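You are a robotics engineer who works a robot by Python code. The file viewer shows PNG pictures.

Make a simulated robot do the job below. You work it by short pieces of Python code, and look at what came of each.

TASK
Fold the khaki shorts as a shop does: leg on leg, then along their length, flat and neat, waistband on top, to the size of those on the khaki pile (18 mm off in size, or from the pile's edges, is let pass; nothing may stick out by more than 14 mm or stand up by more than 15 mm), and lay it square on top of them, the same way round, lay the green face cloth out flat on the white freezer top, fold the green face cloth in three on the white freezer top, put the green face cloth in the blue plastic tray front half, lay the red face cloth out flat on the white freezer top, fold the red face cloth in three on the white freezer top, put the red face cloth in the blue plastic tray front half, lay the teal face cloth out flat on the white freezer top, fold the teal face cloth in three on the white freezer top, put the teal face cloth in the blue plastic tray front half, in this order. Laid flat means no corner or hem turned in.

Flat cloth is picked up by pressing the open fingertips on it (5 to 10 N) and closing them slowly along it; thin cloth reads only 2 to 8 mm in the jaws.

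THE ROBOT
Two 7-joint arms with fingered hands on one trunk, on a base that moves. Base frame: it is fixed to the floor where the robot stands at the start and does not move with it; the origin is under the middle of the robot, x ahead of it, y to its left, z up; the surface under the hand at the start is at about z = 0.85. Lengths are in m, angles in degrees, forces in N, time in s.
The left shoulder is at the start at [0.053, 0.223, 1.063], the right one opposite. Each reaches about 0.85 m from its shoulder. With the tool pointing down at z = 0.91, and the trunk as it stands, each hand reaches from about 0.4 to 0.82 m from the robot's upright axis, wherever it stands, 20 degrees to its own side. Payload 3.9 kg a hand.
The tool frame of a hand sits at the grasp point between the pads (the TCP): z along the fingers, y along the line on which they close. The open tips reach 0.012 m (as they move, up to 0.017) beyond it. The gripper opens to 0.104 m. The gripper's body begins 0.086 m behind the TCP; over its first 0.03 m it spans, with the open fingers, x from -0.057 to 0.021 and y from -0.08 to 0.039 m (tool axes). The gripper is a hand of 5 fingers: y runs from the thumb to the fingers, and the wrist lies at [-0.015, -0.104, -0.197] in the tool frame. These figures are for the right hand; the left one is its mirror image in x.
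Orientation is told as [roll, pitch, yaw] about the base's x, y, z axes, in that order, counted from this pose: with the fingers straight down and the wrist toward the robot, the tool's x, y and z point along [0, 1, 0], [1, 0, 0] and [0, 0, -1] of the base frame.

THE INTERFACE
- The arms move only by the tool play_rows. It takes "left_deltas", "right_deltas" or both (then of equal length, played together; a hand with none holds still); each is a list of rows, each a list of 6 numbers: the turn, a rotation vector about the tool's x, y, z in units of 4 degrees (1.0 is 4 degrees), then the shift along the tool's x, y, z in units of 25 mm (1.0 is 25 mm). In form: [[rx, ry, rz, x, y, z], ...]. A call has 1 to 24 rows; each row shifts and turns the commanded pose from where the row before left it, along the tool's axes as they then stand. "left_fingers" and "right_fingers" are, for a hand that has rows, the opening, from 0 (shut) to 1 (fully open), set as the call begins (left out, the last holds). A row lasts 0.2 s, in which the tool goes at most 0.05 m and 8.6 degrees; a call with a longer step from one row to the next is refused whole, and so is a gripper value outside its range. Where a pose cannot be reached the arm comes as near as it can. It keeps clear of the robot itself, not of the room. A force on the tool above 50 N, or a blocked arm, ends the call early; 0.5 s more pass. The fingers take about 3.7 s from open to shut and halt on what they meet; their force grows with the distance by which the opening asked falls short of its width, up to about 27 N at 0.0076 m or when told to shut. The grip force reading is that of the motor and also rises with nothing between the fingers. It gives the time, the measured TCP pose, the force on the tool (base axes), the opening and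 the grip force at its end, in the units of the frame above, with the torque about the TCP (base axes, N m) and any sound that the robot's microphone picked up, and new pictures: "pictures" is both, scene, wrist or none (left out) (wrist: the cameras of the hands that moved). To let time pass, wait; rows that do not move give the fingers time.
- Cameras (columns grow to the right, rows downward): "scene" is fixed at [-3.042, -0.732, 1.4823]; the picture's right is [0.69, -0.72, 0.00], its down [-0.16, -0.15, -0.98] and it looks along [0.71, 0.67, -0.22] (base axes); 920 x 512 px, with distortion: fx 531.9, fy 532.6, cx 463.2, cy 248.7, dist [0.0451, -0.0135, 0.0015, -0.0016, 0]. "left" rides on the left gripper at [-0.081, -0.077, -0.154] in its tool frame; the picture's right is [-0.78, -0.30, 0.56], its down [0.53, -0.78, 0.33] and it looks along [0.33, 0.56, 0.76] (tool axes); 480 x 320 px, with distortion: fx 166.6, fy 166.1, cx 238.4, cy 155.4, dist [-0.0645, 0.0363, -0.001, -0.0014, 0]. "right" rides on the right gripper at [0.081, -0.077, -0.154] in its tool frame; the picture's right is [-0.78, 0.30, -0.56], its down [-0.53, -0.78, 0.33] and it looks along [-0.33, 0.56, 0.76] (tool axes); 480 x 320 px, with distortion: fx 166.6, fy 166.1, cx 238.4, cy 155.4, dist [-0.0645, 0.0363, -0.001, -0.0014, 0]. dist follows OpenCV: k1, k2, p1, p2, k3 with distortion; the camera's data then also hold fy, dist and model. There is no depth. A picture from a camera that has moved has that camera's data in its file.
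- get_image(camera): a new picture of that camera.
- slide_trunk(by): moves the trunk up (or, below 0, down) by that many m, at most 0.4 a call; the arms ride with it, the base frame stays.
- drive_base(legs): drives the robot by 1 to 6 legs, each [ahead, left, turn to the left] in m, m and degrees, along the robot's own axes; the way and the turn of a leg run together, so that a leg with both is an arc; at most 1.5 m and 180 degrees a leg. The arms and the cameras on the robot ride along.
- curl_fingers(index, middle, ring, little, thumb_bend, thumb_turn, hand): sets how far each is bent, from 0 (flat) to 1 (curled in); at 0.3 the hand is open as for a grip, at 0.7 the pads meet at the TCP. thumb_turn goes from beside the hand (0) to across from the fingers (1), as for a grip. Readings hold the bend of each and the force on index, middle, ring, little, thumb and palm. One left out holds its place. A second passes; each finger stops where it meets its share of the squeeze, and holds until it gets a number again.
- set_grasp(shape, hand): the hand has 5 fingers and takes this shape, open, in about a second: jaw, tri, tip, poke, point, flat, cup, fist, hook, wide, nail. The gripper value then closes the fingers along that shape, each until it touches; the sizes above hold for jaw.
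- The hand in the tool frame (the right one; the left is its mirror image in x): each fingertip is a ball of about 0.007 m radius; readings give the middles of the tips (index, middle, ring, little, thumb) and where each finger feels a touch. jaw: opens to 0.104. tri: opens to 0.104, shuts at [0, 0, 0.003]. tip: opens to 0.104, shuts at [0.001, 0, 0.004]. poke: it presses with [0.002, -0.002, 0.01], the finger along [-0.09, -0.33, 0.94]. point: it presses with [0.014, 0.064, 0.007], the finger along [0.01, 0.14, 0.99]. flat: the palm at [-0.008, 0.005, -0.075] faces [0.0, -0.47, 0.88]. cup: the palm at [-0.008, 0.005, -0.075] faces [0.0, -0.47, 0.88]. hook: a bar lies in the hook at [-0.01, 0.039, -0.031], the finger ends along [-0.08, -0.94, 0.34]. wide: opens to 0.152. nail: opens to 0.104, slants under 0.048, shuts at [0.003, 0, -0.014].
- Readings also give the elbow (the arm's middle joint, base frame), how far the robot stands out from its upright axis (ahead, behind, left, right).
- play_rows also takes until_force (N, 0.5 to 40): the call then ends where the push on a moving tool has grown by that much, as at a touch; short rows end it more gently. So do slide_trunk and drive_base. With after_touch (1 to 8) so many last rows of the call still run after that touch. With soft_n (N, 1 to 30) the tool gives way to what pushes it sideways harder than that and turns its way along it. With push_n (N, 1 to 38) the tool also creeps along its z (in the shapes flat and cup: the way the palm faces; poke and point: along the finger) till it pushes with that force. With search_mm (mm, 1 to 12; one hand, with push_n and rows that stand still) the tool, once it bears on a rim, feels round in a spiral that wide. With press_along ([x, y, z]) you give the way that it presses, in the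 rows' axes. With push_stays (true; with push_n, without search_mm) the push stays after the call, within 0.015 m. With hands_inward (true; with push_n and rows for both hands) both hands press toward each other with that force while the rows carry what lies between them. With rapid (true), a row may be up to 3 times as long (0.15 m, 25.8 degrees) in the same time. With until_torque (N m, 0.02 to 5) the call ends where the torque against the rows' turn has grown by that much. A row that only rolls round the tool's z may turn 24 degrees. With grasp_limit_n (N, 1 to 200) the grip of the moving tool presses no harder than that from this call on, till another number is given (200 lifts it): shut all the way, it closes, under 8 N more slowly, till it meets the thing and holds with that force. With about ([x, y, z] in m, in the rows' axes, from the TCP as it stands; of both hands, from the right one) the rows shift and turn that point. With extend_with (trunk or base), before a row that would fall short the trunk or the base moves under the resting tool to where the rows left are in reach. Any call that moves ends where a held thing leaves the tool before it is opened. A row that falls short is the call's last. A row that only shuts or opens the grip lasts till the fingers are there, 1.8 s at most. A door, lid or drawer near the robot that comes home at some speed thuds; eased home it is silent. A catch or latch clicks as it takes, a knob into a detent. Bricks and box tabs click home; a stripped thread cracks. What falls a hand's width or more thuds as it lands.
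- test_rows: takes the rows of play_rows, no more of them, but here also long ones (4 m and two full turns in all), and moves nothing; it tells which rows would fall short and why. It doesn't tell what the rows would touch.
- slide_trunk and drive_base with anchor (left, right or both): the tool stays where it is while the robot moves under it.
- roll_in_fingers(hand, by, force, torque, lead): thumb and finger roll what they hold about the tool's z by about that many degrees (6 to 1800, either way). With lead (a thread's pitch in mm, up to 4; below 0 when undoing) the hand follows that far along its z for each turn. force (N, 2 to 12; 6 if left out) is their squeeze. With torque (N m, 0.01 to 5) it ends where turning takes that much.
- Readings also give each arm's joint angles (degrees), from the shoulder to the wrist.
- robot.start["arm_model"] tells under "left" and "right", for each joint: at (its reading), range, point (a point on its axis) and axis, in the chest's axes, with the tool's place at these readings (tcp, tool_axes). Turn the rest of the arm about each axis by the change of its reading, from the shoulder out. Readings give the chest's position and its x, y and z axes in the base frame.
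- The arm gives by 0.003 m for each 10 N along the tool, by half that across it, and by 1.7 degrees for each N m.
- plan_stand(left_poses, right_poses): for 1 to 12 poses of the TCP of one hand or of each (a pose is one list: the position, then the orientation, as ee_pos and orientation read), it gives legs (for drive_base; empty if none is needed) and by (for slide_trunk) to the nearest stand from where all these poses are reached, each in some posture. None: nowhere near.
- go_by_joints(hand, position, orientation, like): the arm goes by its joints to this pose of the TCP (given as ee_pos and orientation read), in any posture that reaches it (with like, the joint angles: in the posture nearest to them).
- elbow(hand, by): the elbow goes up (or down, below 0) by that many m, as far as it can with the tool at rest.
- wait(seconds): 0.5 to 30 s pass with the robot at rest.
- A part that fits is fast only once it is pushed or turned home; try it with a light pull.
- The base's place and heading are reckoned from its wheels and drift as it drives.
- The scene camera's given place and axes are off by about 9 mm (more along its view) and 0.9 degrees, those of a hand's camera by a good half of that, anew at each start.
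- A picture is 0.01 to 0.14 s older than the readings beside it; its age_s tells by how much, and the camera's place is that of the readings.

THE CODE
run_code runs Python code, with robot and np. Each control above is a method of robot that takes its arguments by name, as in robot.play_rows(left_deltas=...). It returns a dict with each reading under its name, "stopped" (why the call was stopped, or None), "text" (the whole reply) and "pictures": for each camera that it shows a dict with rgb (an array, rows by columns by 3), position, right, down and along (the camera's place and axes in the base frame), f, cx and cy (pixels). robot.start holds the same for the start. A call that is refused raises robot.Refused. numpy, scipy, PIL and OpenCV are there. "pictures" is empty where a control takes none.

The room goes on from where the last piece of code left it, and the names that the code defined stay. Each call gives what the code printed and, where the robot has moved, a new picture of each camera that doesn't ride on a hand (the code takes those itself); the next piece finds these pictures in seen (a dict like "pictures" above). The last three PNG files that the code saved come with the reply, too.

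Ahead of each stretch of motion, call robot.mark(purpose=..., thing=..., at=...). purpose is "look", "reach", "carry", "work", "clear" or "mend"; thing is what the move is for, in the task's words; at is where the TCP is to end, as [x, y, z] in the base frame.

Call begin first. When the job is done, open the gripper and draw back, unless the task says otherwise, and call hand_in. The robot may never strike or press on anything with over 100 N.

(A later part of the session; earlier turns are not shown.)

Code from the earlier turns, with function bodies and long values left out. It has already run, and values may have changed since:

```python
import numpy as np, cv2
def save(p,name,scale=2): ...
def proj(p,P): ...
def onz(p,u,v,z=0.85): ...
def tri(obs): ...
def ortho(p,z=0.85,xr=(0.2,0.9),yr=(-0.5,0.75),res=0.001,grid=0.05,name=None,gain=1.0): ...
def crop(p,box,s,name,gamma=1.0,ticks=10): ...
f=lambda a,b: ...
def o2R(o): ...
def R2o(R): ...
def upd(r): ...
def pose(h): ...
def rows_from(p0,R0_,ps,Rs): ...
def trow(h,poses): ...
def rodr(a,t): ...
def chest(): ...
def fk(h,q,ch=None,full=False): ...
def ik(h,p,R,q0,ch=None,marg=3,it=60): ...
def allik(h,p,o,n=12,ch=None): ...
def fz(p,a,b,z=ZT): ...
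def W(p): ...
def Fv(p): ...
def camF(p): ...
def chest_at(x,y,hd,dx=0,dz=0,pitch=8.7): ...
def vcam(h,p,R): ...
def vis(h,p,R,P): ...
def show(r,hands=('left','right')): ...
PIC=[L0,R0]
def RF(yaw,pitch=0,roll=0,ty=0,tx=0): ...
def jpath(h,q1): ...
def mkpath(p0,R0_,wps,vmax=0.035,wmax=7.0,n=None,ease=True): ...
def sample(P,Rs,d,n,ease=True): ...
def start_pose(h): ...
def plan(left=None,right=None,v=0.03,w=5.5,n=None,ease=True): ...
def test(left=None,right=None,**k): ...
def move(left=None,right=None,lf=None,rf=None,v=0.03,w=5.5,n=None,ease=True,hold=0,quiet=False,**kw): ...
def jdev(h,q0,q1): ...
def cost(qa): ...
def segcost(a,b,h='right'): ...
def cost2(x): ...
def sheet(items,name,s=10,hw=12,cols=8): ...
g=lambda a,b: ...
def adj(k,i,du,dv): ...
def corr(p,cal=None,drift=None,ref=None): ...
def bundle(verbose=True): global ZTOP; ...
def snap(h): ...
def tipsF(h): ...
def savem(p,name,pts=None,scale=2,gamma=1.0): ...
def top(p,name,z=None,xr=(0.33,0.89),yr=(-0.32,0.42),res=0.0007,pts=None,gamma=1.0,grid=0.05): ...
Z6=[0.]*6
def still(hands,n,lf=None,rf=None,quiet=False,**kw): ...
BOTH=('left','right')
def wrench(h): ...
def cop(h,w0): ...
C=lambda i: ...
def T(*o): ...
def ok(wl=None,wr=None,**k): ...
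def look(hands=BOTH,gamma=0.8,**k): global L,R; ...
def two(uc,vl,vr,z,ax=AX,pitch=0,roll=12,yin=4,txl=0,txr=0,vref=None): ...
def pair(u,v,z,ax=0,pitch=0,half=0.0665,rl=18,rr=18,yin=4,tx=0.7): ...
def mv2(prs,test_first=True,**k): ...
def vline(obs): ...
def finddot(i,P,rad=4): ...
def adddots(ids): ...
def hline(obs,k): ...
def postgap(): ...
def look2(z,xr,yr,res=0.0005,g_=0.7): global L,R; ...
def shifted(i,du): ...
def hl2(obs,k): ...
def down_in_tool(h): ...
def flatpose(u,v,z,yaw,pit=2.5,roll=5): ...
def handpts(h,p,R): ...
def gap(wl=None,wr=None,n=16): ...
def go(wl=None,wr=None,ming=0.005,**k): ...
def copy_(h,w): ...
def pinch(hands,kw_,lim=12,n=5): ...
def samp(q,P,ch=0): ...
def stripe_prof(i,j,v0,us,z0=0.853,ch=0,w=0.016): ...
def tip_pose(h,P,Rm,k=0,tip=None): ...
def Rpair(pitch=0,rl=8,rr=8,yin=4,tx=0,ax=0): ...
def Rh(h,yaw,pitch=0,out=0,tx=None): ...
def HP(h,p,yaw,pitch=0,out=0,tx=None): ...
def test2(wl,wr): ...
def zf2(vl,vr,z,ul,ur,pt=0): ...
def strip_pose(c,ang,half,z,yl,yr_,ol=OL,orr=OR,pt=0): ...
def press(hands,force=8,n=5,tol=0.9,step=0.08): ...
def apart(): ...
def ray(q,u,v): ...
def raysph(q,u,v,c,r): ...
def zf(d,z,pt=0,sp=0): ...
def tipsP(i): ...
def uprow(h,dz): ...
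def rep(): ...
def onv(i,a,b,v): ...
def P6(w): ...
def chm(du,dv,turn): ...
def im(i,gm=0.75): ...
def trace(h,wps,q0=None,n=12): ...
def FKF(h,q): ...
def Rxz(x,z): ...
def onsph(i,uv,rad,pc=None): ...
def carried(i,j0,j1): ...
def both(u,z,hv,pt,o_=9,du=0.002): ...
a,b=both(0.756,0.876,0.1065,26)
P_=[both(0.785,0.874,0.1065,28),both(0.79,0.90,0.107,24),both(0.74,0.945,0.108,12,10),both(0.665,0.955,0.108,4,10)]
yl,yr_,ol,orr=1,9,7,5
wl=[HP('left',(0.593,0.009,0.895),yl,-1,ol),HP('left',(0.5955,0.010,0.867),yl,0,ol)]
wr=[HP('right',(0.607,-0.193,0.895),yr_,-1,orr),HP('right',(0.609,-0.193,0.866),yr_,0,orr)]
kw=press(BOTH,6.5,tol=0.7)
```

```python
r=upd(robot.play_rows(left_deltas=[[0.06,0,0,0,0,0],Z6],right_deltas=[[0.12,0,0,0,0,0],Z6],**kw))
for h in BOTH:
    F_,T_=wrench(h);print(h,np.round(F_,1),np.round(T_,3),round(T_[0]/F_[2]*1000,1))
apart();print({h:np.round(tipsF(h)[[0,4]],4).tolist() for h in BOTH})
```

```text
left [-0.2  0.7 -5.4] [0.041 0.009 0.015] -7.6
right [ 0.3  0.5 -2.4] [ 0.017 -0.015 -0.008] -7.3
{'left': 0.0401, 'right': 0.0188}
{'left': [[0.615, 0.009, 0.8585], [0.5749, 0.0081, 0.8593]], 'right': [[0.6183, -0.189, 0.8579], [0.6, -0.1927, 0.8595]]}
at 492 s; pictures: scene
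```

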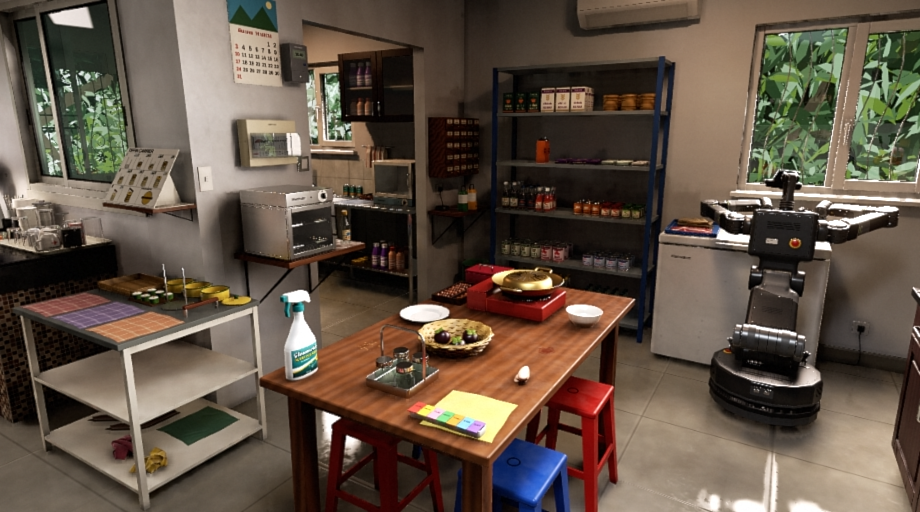

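```python
robot.mark(purpose='work',thing='teal face cloth',at=W((0.5955,0.009,0.862)).tolist())
r=still(BOTH,7,lf=0,rf=0,grasp_limit_n=7.8,push_n=4.5,quiet=True);apart()
r=still(BOTH,1,lf=0,rf=0,grasp_limit_n=11,quiet=True);apart()
print({h:np.round(tipsF(h)[[0,4]],4).tolist() for h in BOTH})
look(xr=(0.43,0.87),yr=(-0.26,0.10),res=0.0007)
```

```text
{'left': 0.0132, 'right': 0.0134}
{'left': 0.0136, 'right': 0.0134}
{'left': [[0.5994, 0.0062, 0.8592], [0.5862, 0.0093, 0.8584]], 'right': [[0.6151, -0.1891, 0.8577], [0.6024, -0.1926, 0.8601]]}
pics [253, 254]
at 496 s; pictures: scene, L.png, R.png, T.png
```

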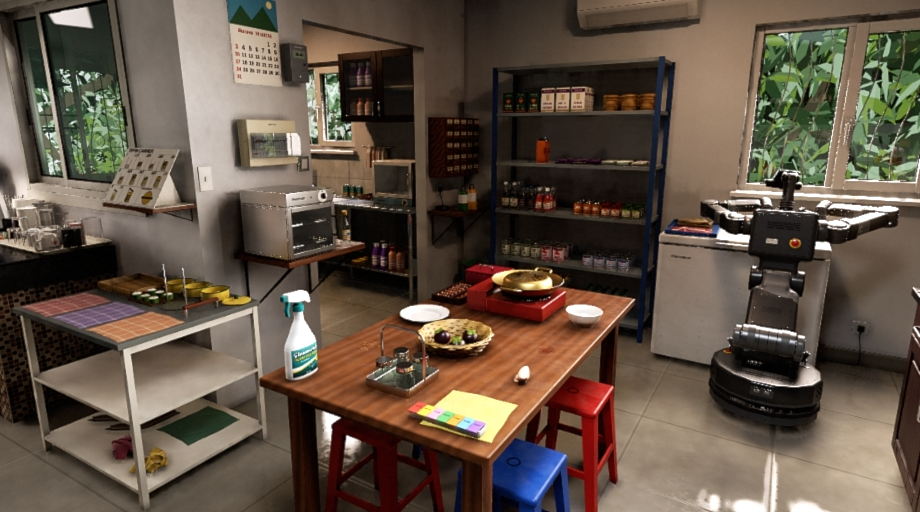

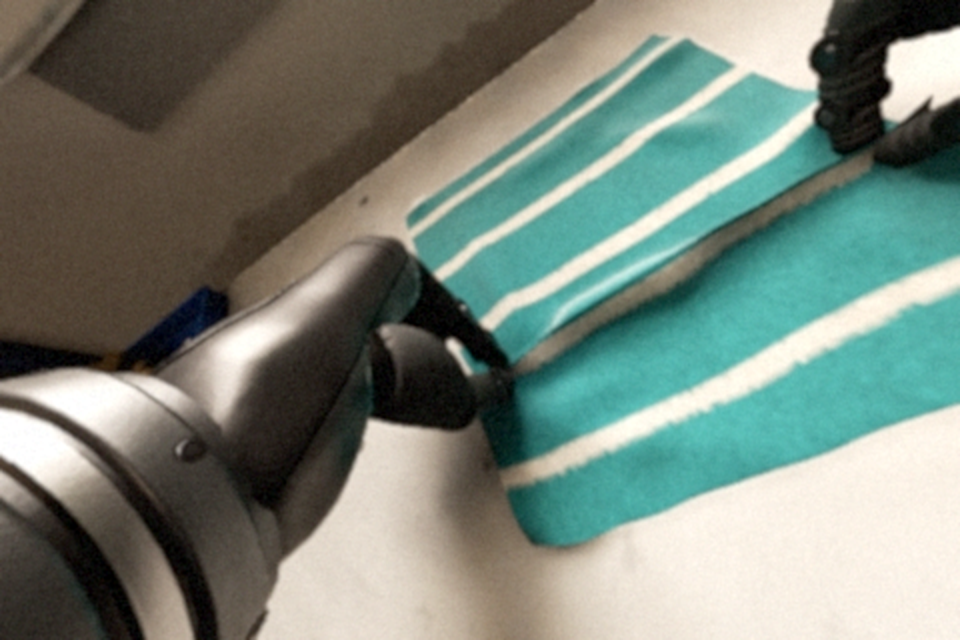

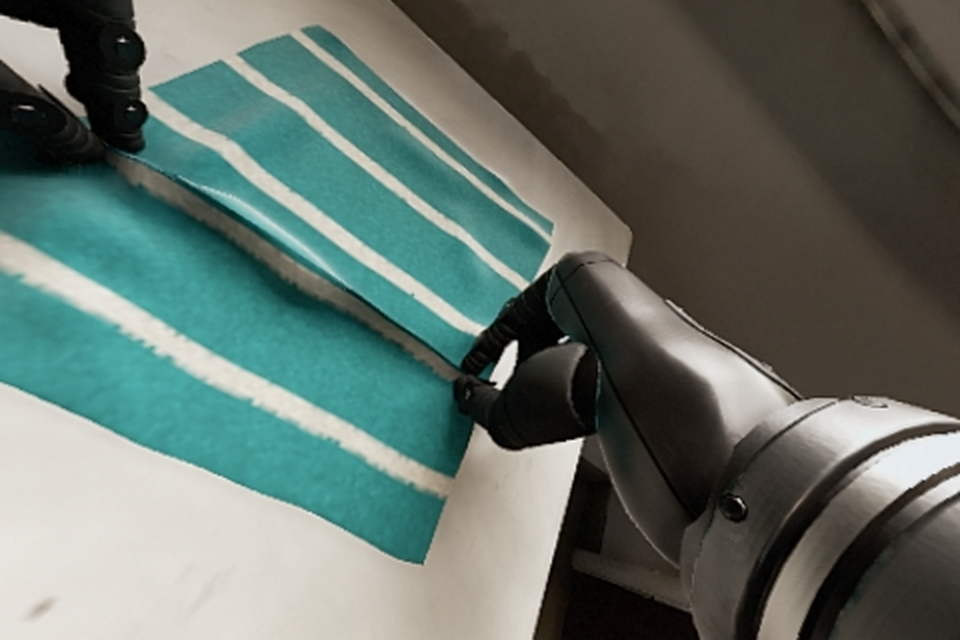

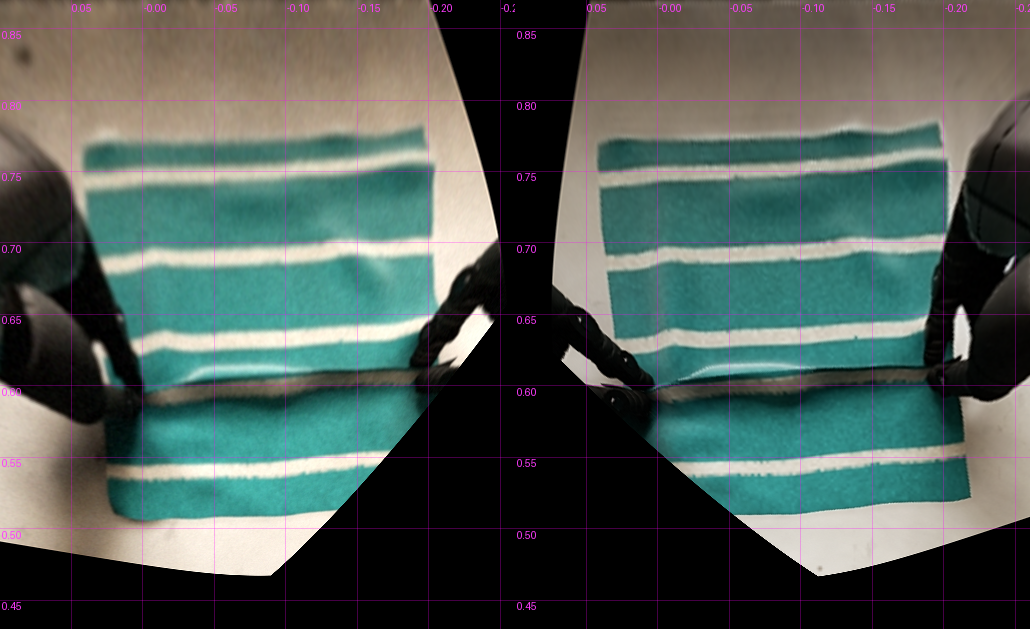

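```python
robot.mark(purpose='work',thing='teal face cloth',at=W((0.766,0.022,0.873)).tolist())
hl,hr=np.array((0.7705,0.0215)),np.array((0.7815,-0.1805));dn=np.array((np.cos(np.radians(4)),np.sin(np.radians(4))))
def zz(d,z,pt=0): return HP('left',(*(hl-d*dn),z),2,pt,8),HP('right',(*(hr-d*dn),z),7,pt,6)
P_=[zz(0.168,0.88),zz(0.143,0.915),zz(0.108,0.956)]
print(gap([p[0] for p in P_],[p[1] for p in P_]))
r=go([p[0] for p in P_],[p[1] for p in P_],n=9,hold=1,quiet=True)
apart()
look(xr=(0.55,0.87),yr=(-0.26,0.10),res=0.0006)
```

```text
0.015
{'left': 0.0136, 'right': 0.0134}
pics [255, 256]
at 498 s; pictures: scene, L.png, R.png, T.png
```

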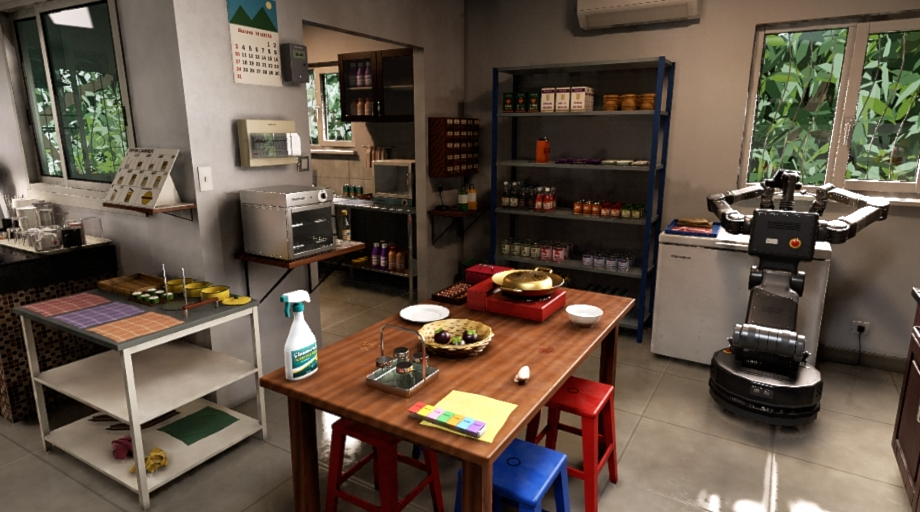

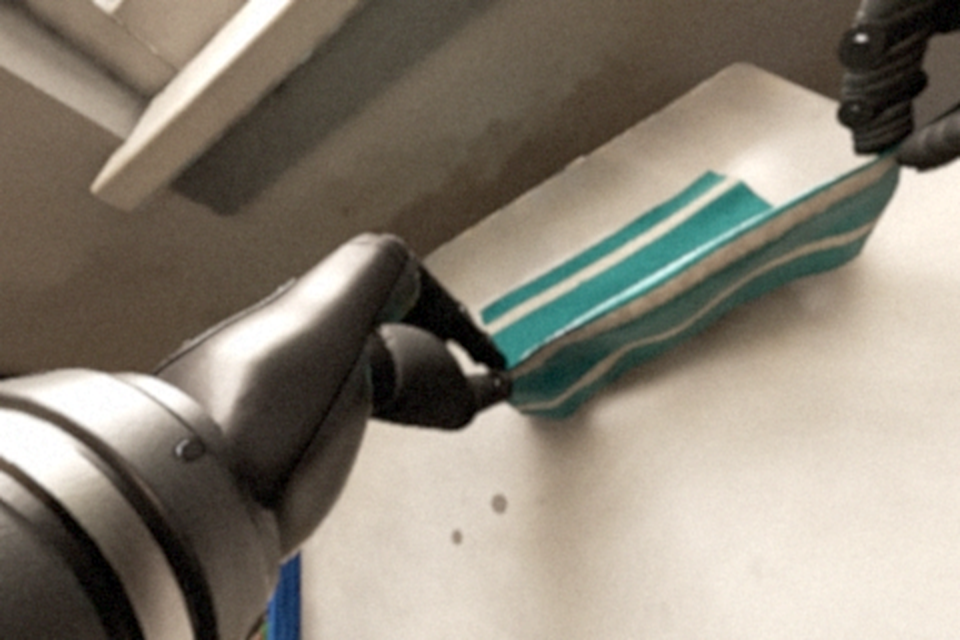

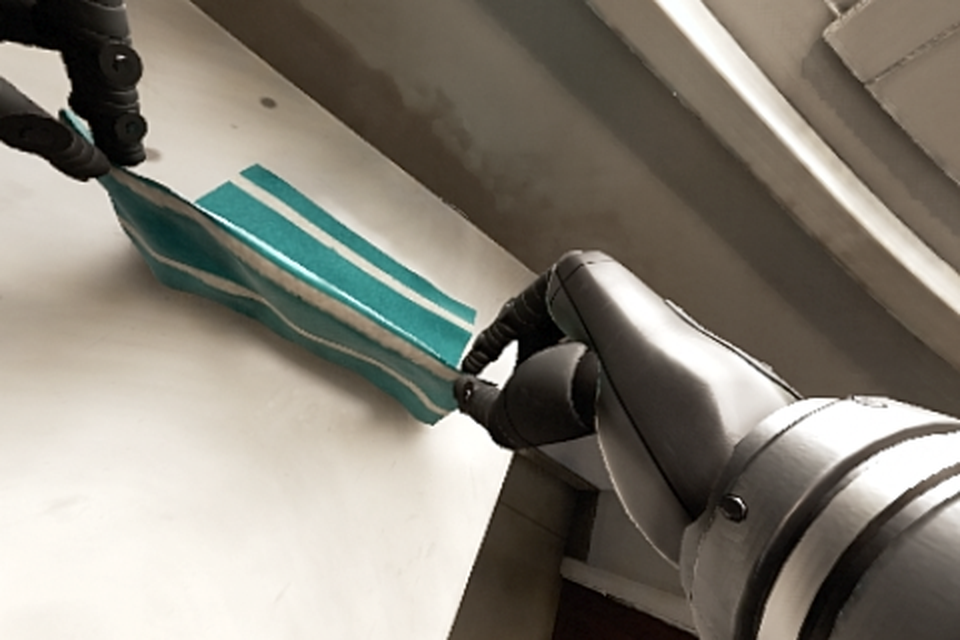

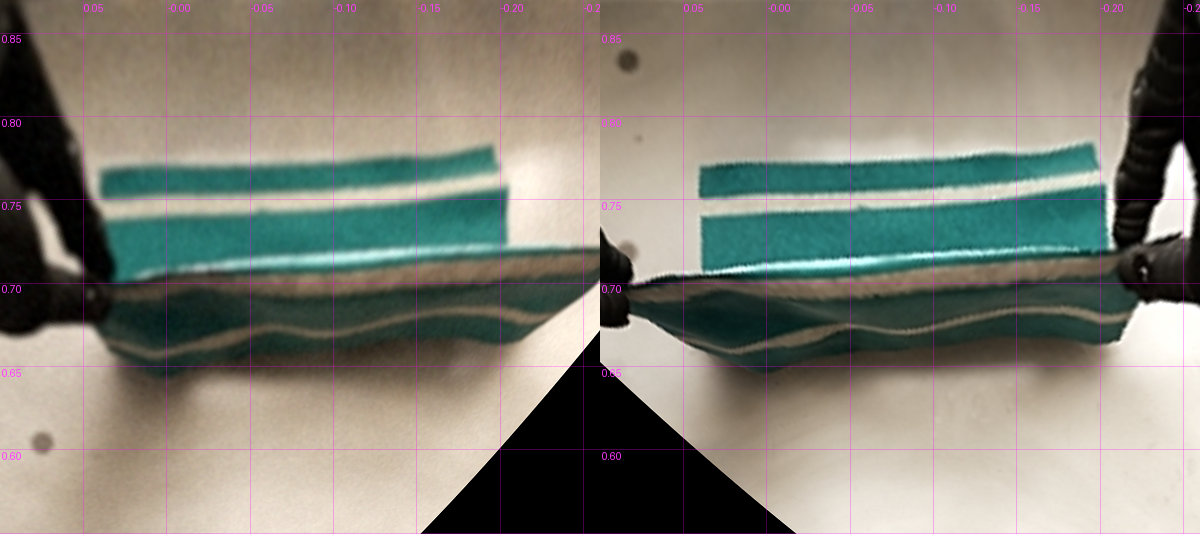

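```python
hl,hr=np.array((0.769,0.021)),np.array((0.780,-0.1815))
P_=[zz(0.076,0.952),zz(0.048,0.927),zz(0.023,0.899),zz(0.004,0.873)]
r=go([p[0] for p in P_],[p[1] for p in P_],n=12,hold=1,quiet=True)
apart()
look(xr=(0.6,0.87),yr=(-0.26,0.10),res=0.0006)
```

```text
{'left': 0.0136, 'right': 0.0134}
pics [257, 258]
at 502 s; pictures: scene, L.png, R.png, T.png
```

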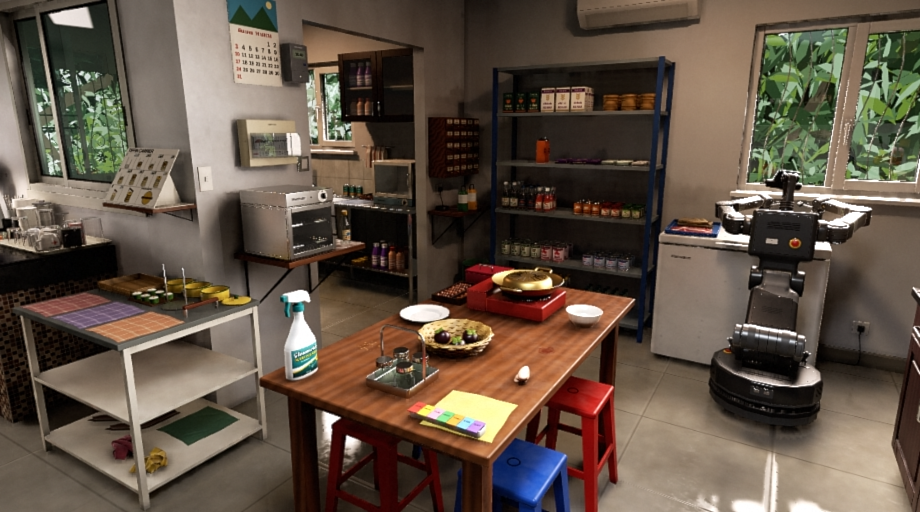

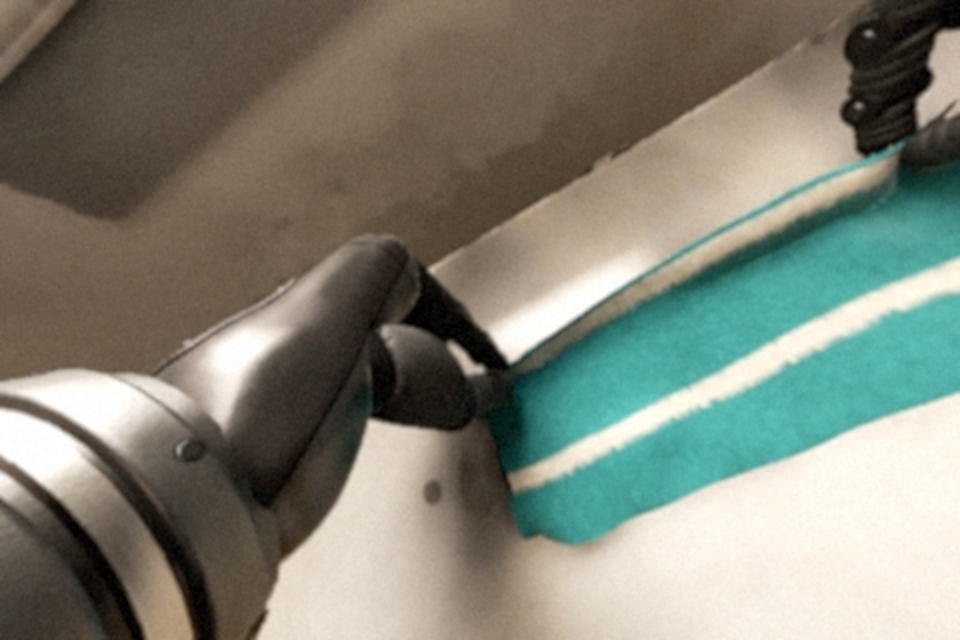

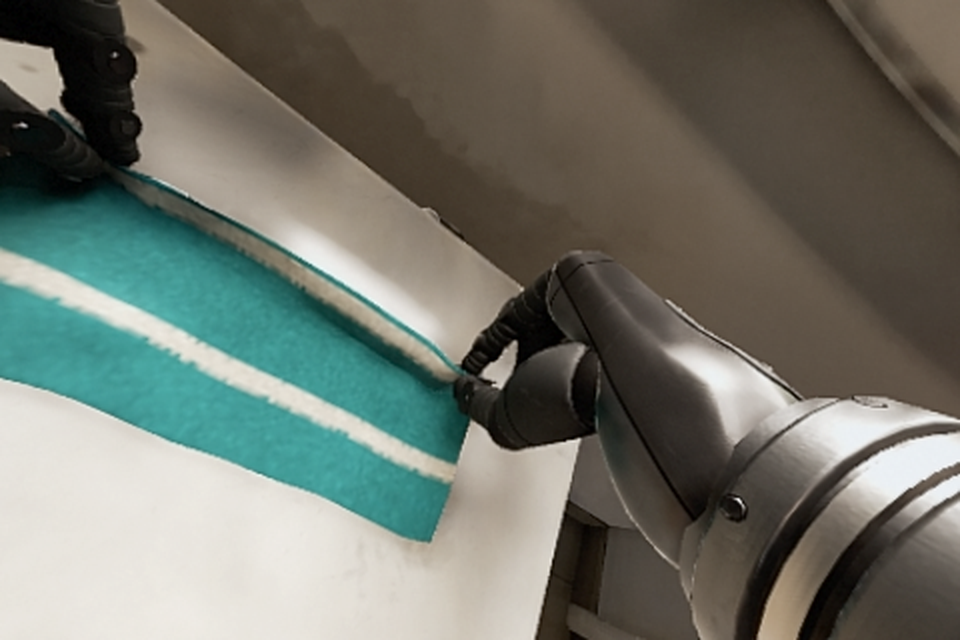

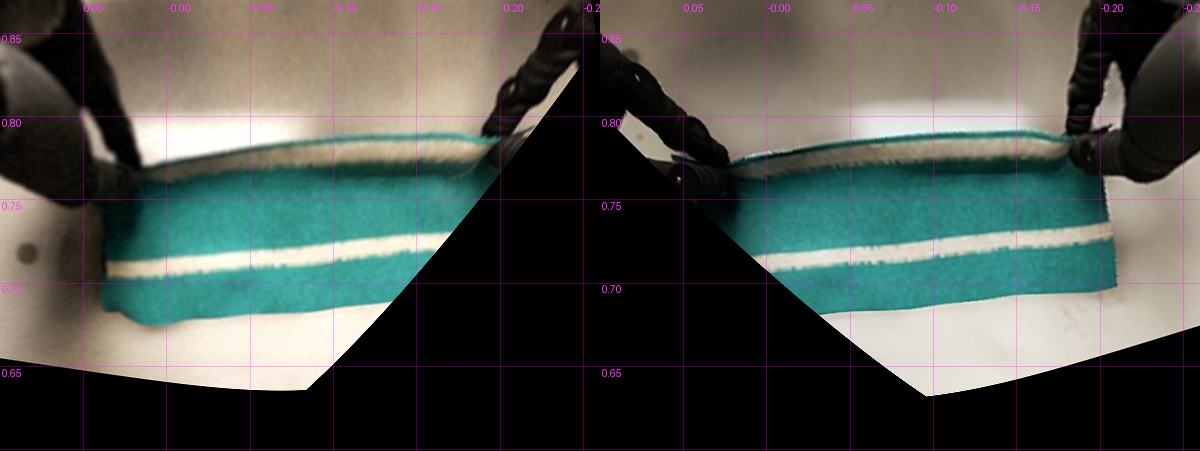

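```python
robot.mark(purpose='clear',thing='teal face cloth',at=W((0.70,0.012,0.92)).tolist())
still(BOTH,3,lf=0.15,rf=0.15,quiet=True)
P_=[zz(-0.013,0.872),zz(-0.016,0.897),zz(0.03,0.925),zz(0.07,0.92)]
r=go([p[0] for p in P_],[p[1] for p in P_],n=11,hold=3,quiet=True)
look(xr=(0.6,0.87),yr=(-0.26,0.10),res=0.0006,z=0.855)
```

```text
pics [259, 260]
at 506 s; pictures: scene, L.png, R.png, T.png
```

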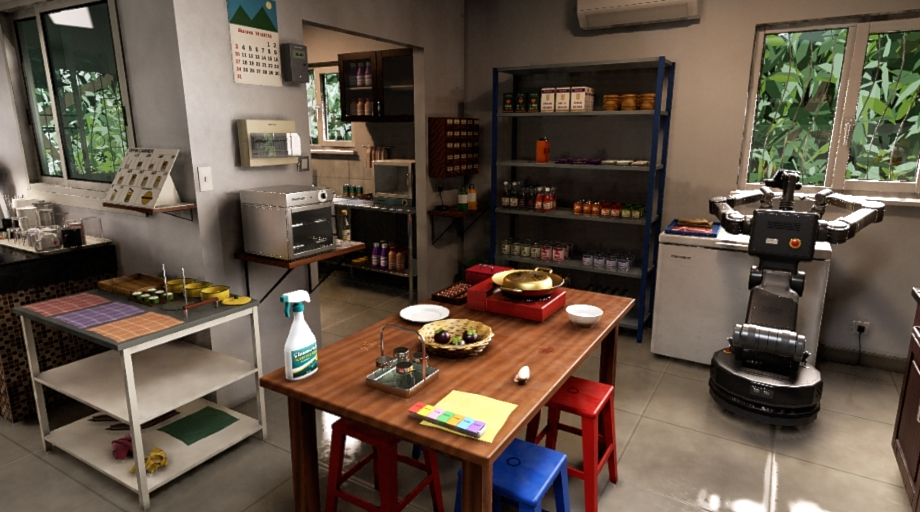

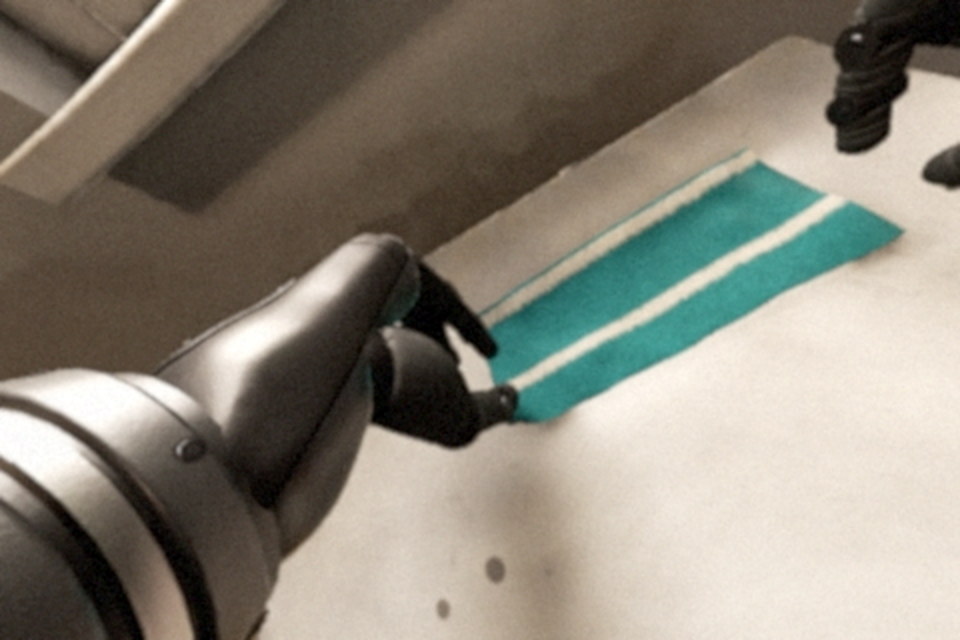

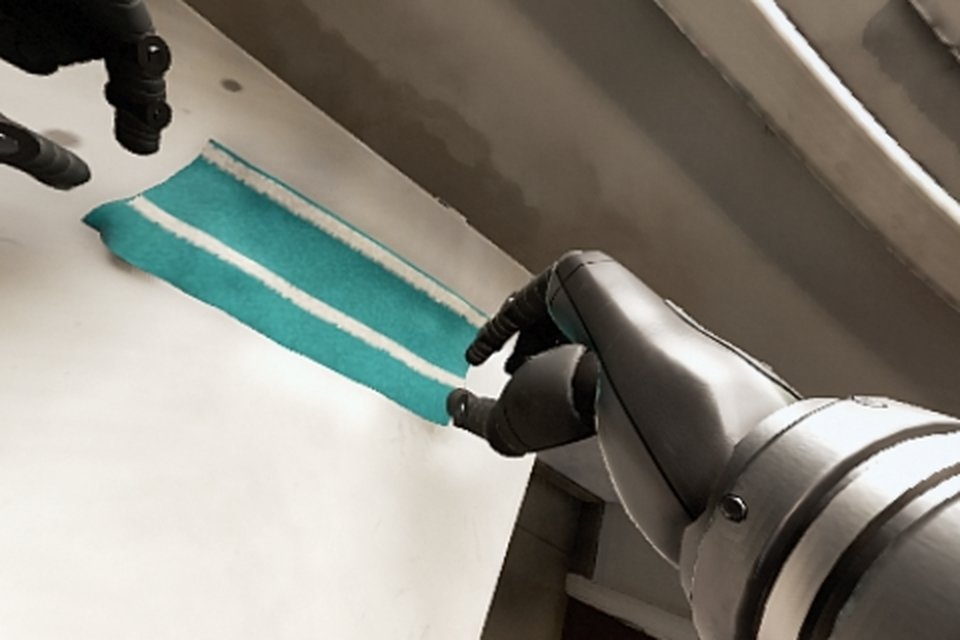

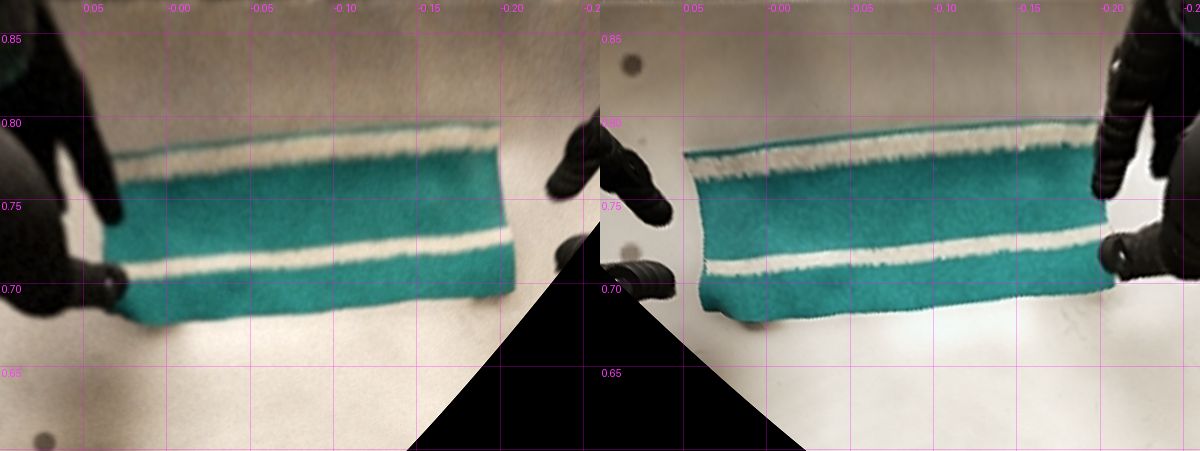

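```python
crop(PIC[260],(30,85,110,150),11,'a.png',0.7,ticks=5)
crop(PIC[252],(0,110,80,180),11,'b.png',0.7,ticks=5)
top(PIC[260],'c.png',z=0.854,xr=(0.65,0.82),yr=(-0.23,0.07),res=0.0003,grid=0.01)
T((259,*g(903,232)),(260,*g(447,426)))
```

```text
[ 0.6979 -0.2098  0.8523] [(-1.2, -0.8), (-0.4, 0.8)]
at 506 s; pictures: a.png, b.png, c.png
```

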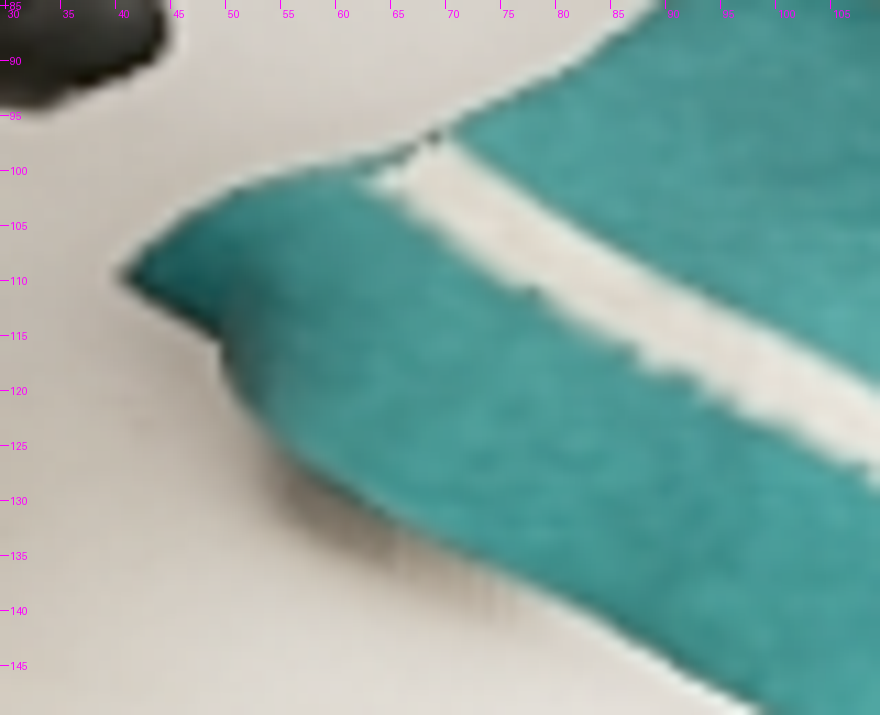

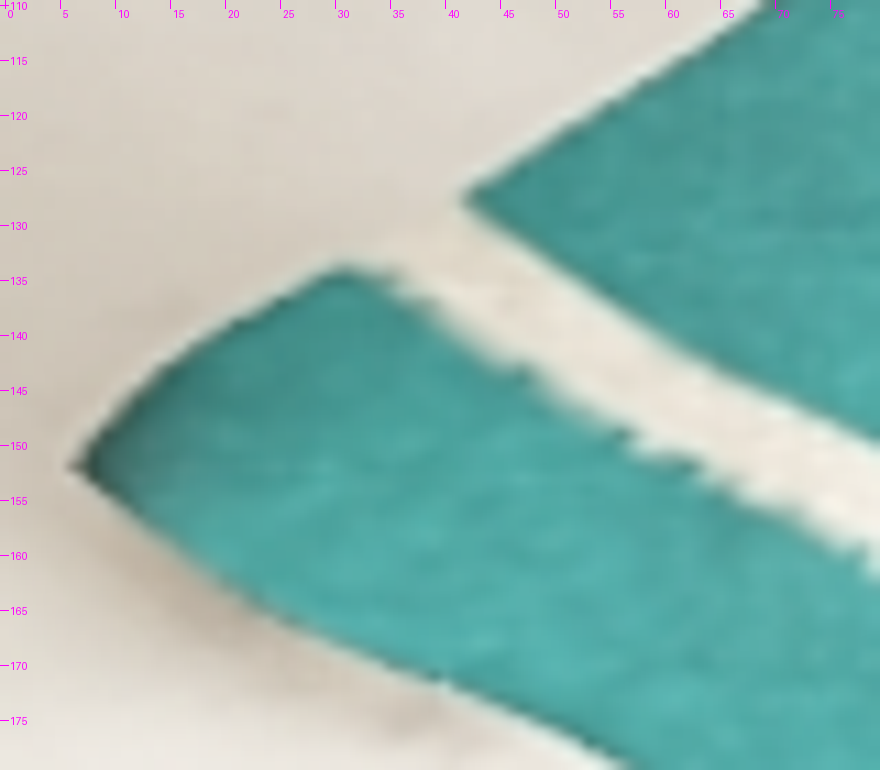

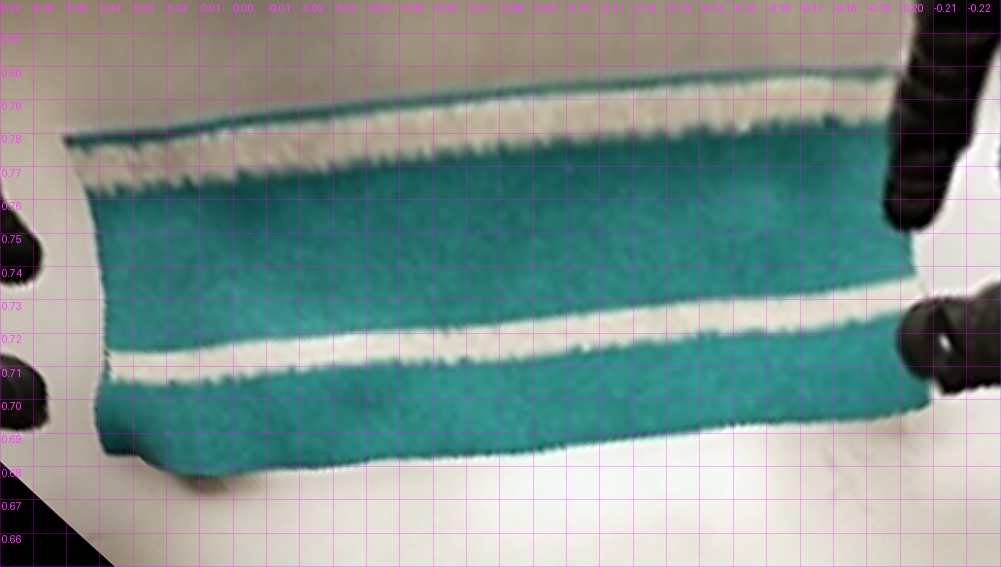

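```python
robot.mark(purpose='reach',thing='teal face cloth',at=W((0.694,0.012,0.862)).tolist())
yl,yr_,ol,orr=1,10,7,5;txl,txr=-1.2,-0.8
wl=[HP('left',(0.695,0.013,0.893),yl,0,ol,txl),HP('left',(0.6945,0.013,0.868),yl,0,ol,txl)]
wr=[HP('right',(0.711,-0.184,0.893),yr_,0,orr,txr),HP('right',(0.711,-0.184,0.867),yr_,0,orr,txr)]
print(gap(wl,wr))
r=go(wl,wr,lf=0.36,rf=0.36,n=6,hold=1,quiet=True)
w0={h:wrench(h) for h in BOTH}
kw=dict(push_n=6.5)
r=still(BOTH,5,quiet=True,**kw);rep();apart()
look(xr=(0.6,0.87),yr=(-0.26,0.10),res=0.0006,z=0.855)
```

```text
0.012
{'left': ([-9.8, 7.4], [[0.7199, 0.012, 0.8592], [0.6671, 0.0111, 0.8591]]), 'right': ([6.1, 8.3], [[0.7361, -0.1774, 0.8584], [0.6842, -0.187, 0.8582]])}
{'left': 0.0528, 'right': 0.0528}
pics [261, 262]
at 509 s; pictures: scene, L.png, R.png, T.png
```

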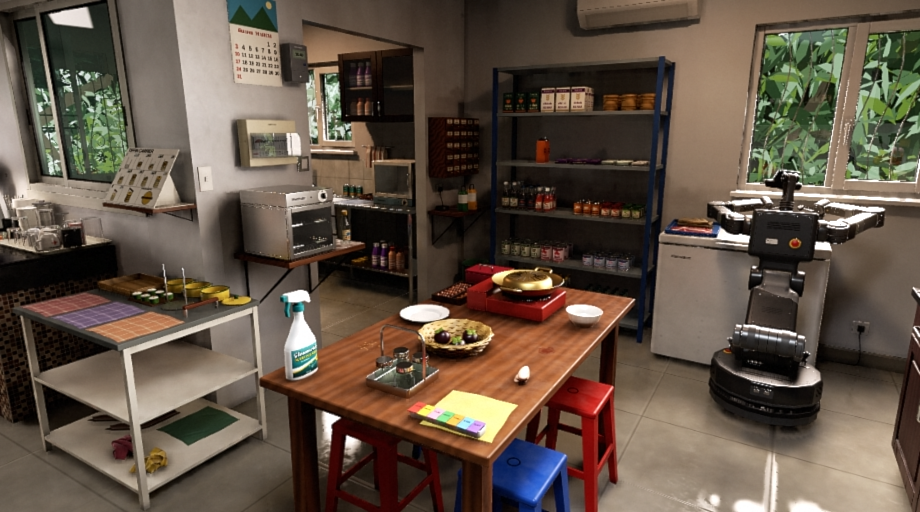

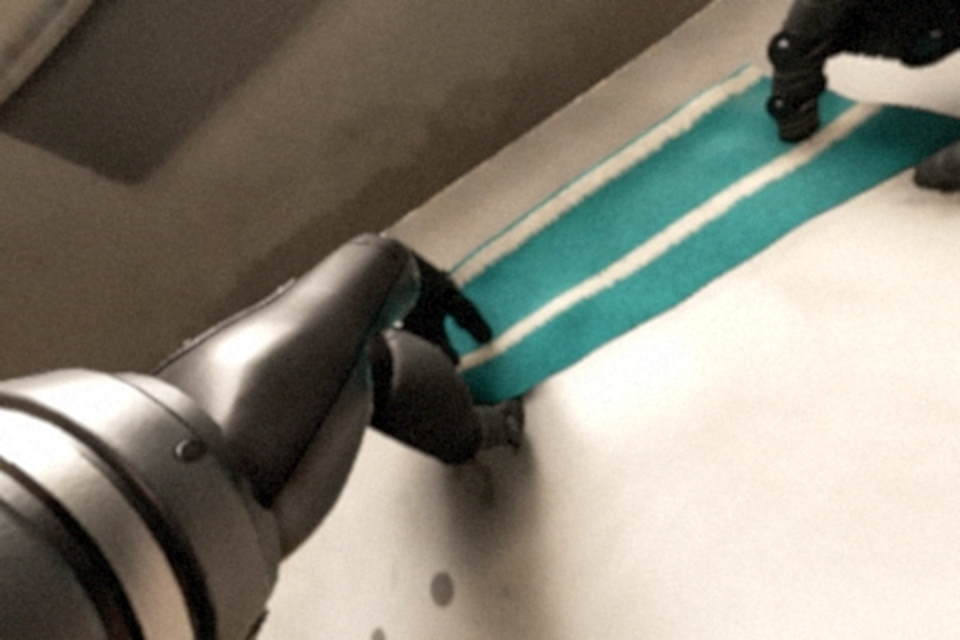

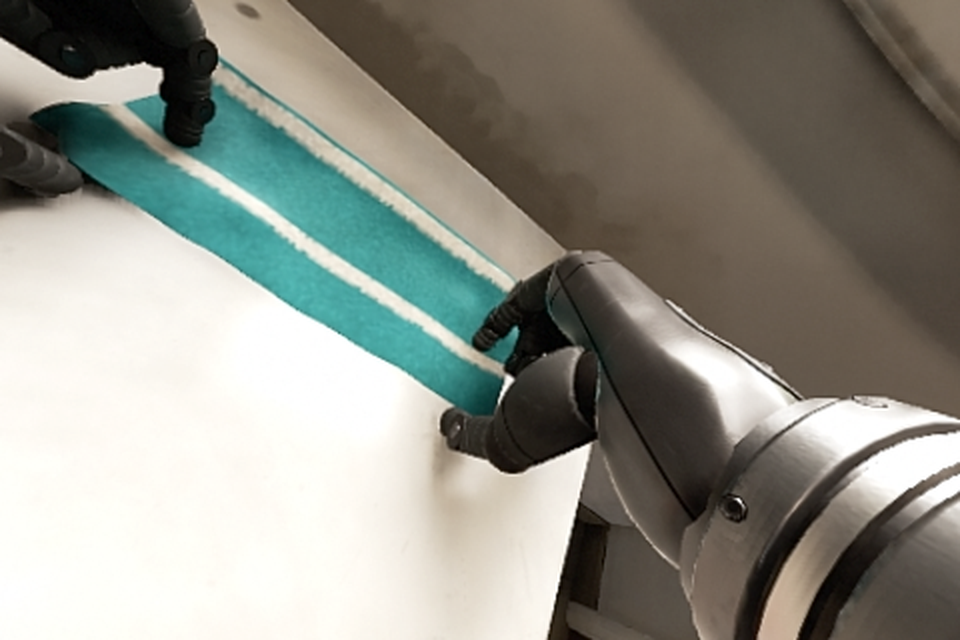

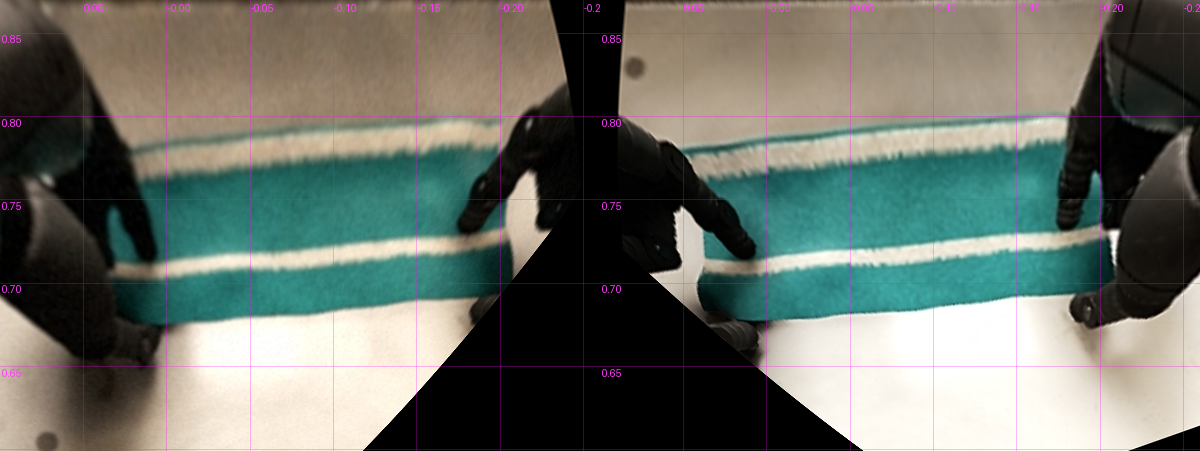

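```python
robot.mark(purpose='work',thing='teal face cloth',at=W((0.694,0.012,0.862)).tolist())
r=still(BOTH,11,lf=0,rf=0,grasp_limit_n=7.8,push_n=6,quiet=True);apart()
r=still(BOTH,1,lf=0,rf=0,grasp_limit_n=12,quiet=True);apart();rep()
look(xr=(0.6,0.87),yr=(-0.26,0.10),res=0.0006,z=0.855)
```

```text
{'left': 0.0128, 'right': 0.0143}
{'left': 0.0133, 'right': 0.0145}
{'left': ([-5.3, 6.3], [[0.6979, 0.0077, 0.8598], [0.6855, 0.0125, 0.8598]]), 'right': ([-10.2, 6.3], [[0.7136, -0.1783, 0.8576], [0.7, -0.1829, 0.8595]])}
pics [263, 264]
at 515 s; pictures: scene, L.png, R.png, T.png
```

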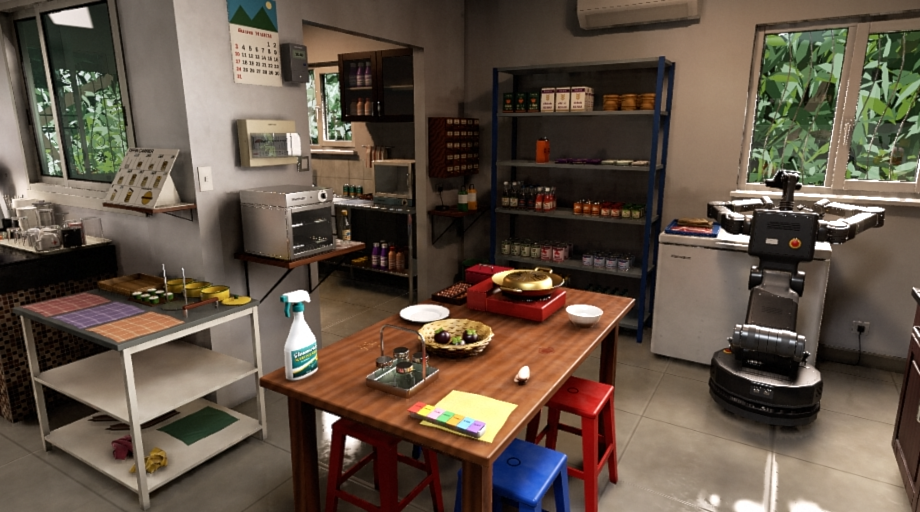

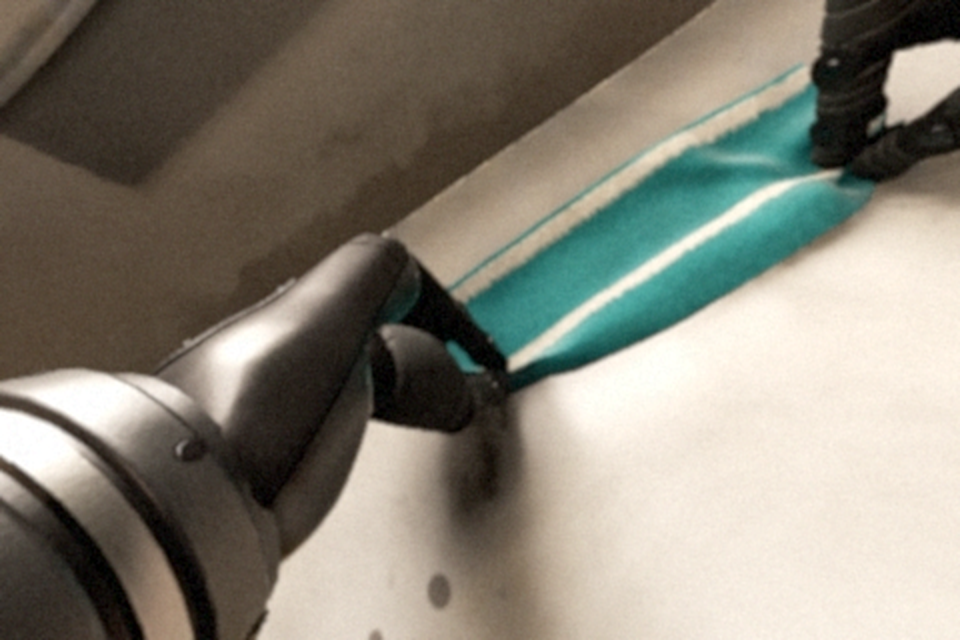

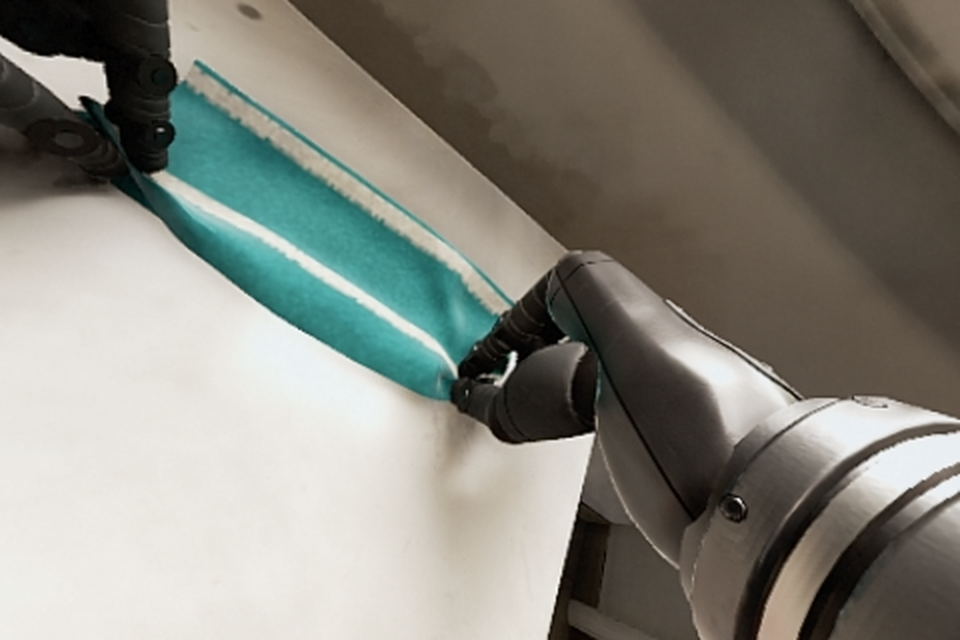

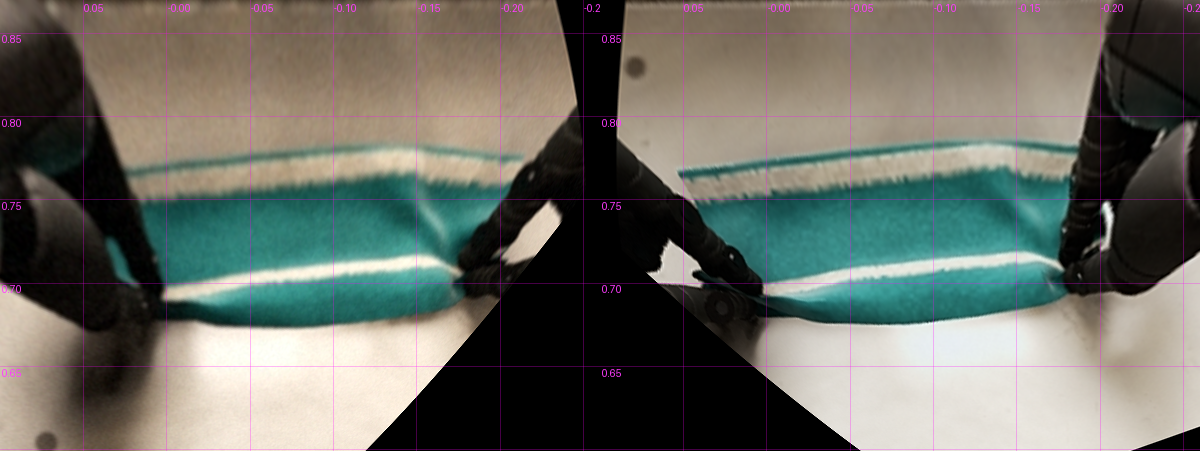

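```python
robot.mark(purpose='carry',thing='teal face cloth',at=W((0.475,0.52,0.89)).tolist())
pl=Fv(pose('left')[0]);pr=Fv(pose('right')[0]);print(pl,pr)
wl=[HP('left',(0.694,0.012,0.885),1,0,8,-0.5),HP('left',(0.70,0.014,0.925),1,0,10,0)]
wr=[HP('right',(0.709,-0.181,0.885),9,0,7,-0.5),HP('right',(0.715,-0.180,0.925),8,0,9,0)]
print(gap(wl,wr))
r=go(wl,wr,n=6,hold=1,quiet=True);apart()
look(xr=(0.6,0.87),yr=(-0.26,0.10),res=0.0006,z=0.855)
```

```text
[0.6944 0.0104 0.8633] [ 0.7105 -0.1821  0.862 ]
0.01
{'left': 0.0133, 'right': 0.0129}
pics [265, 266]
at 517 s; pictures: scene, L.png, R.png, T.png
```

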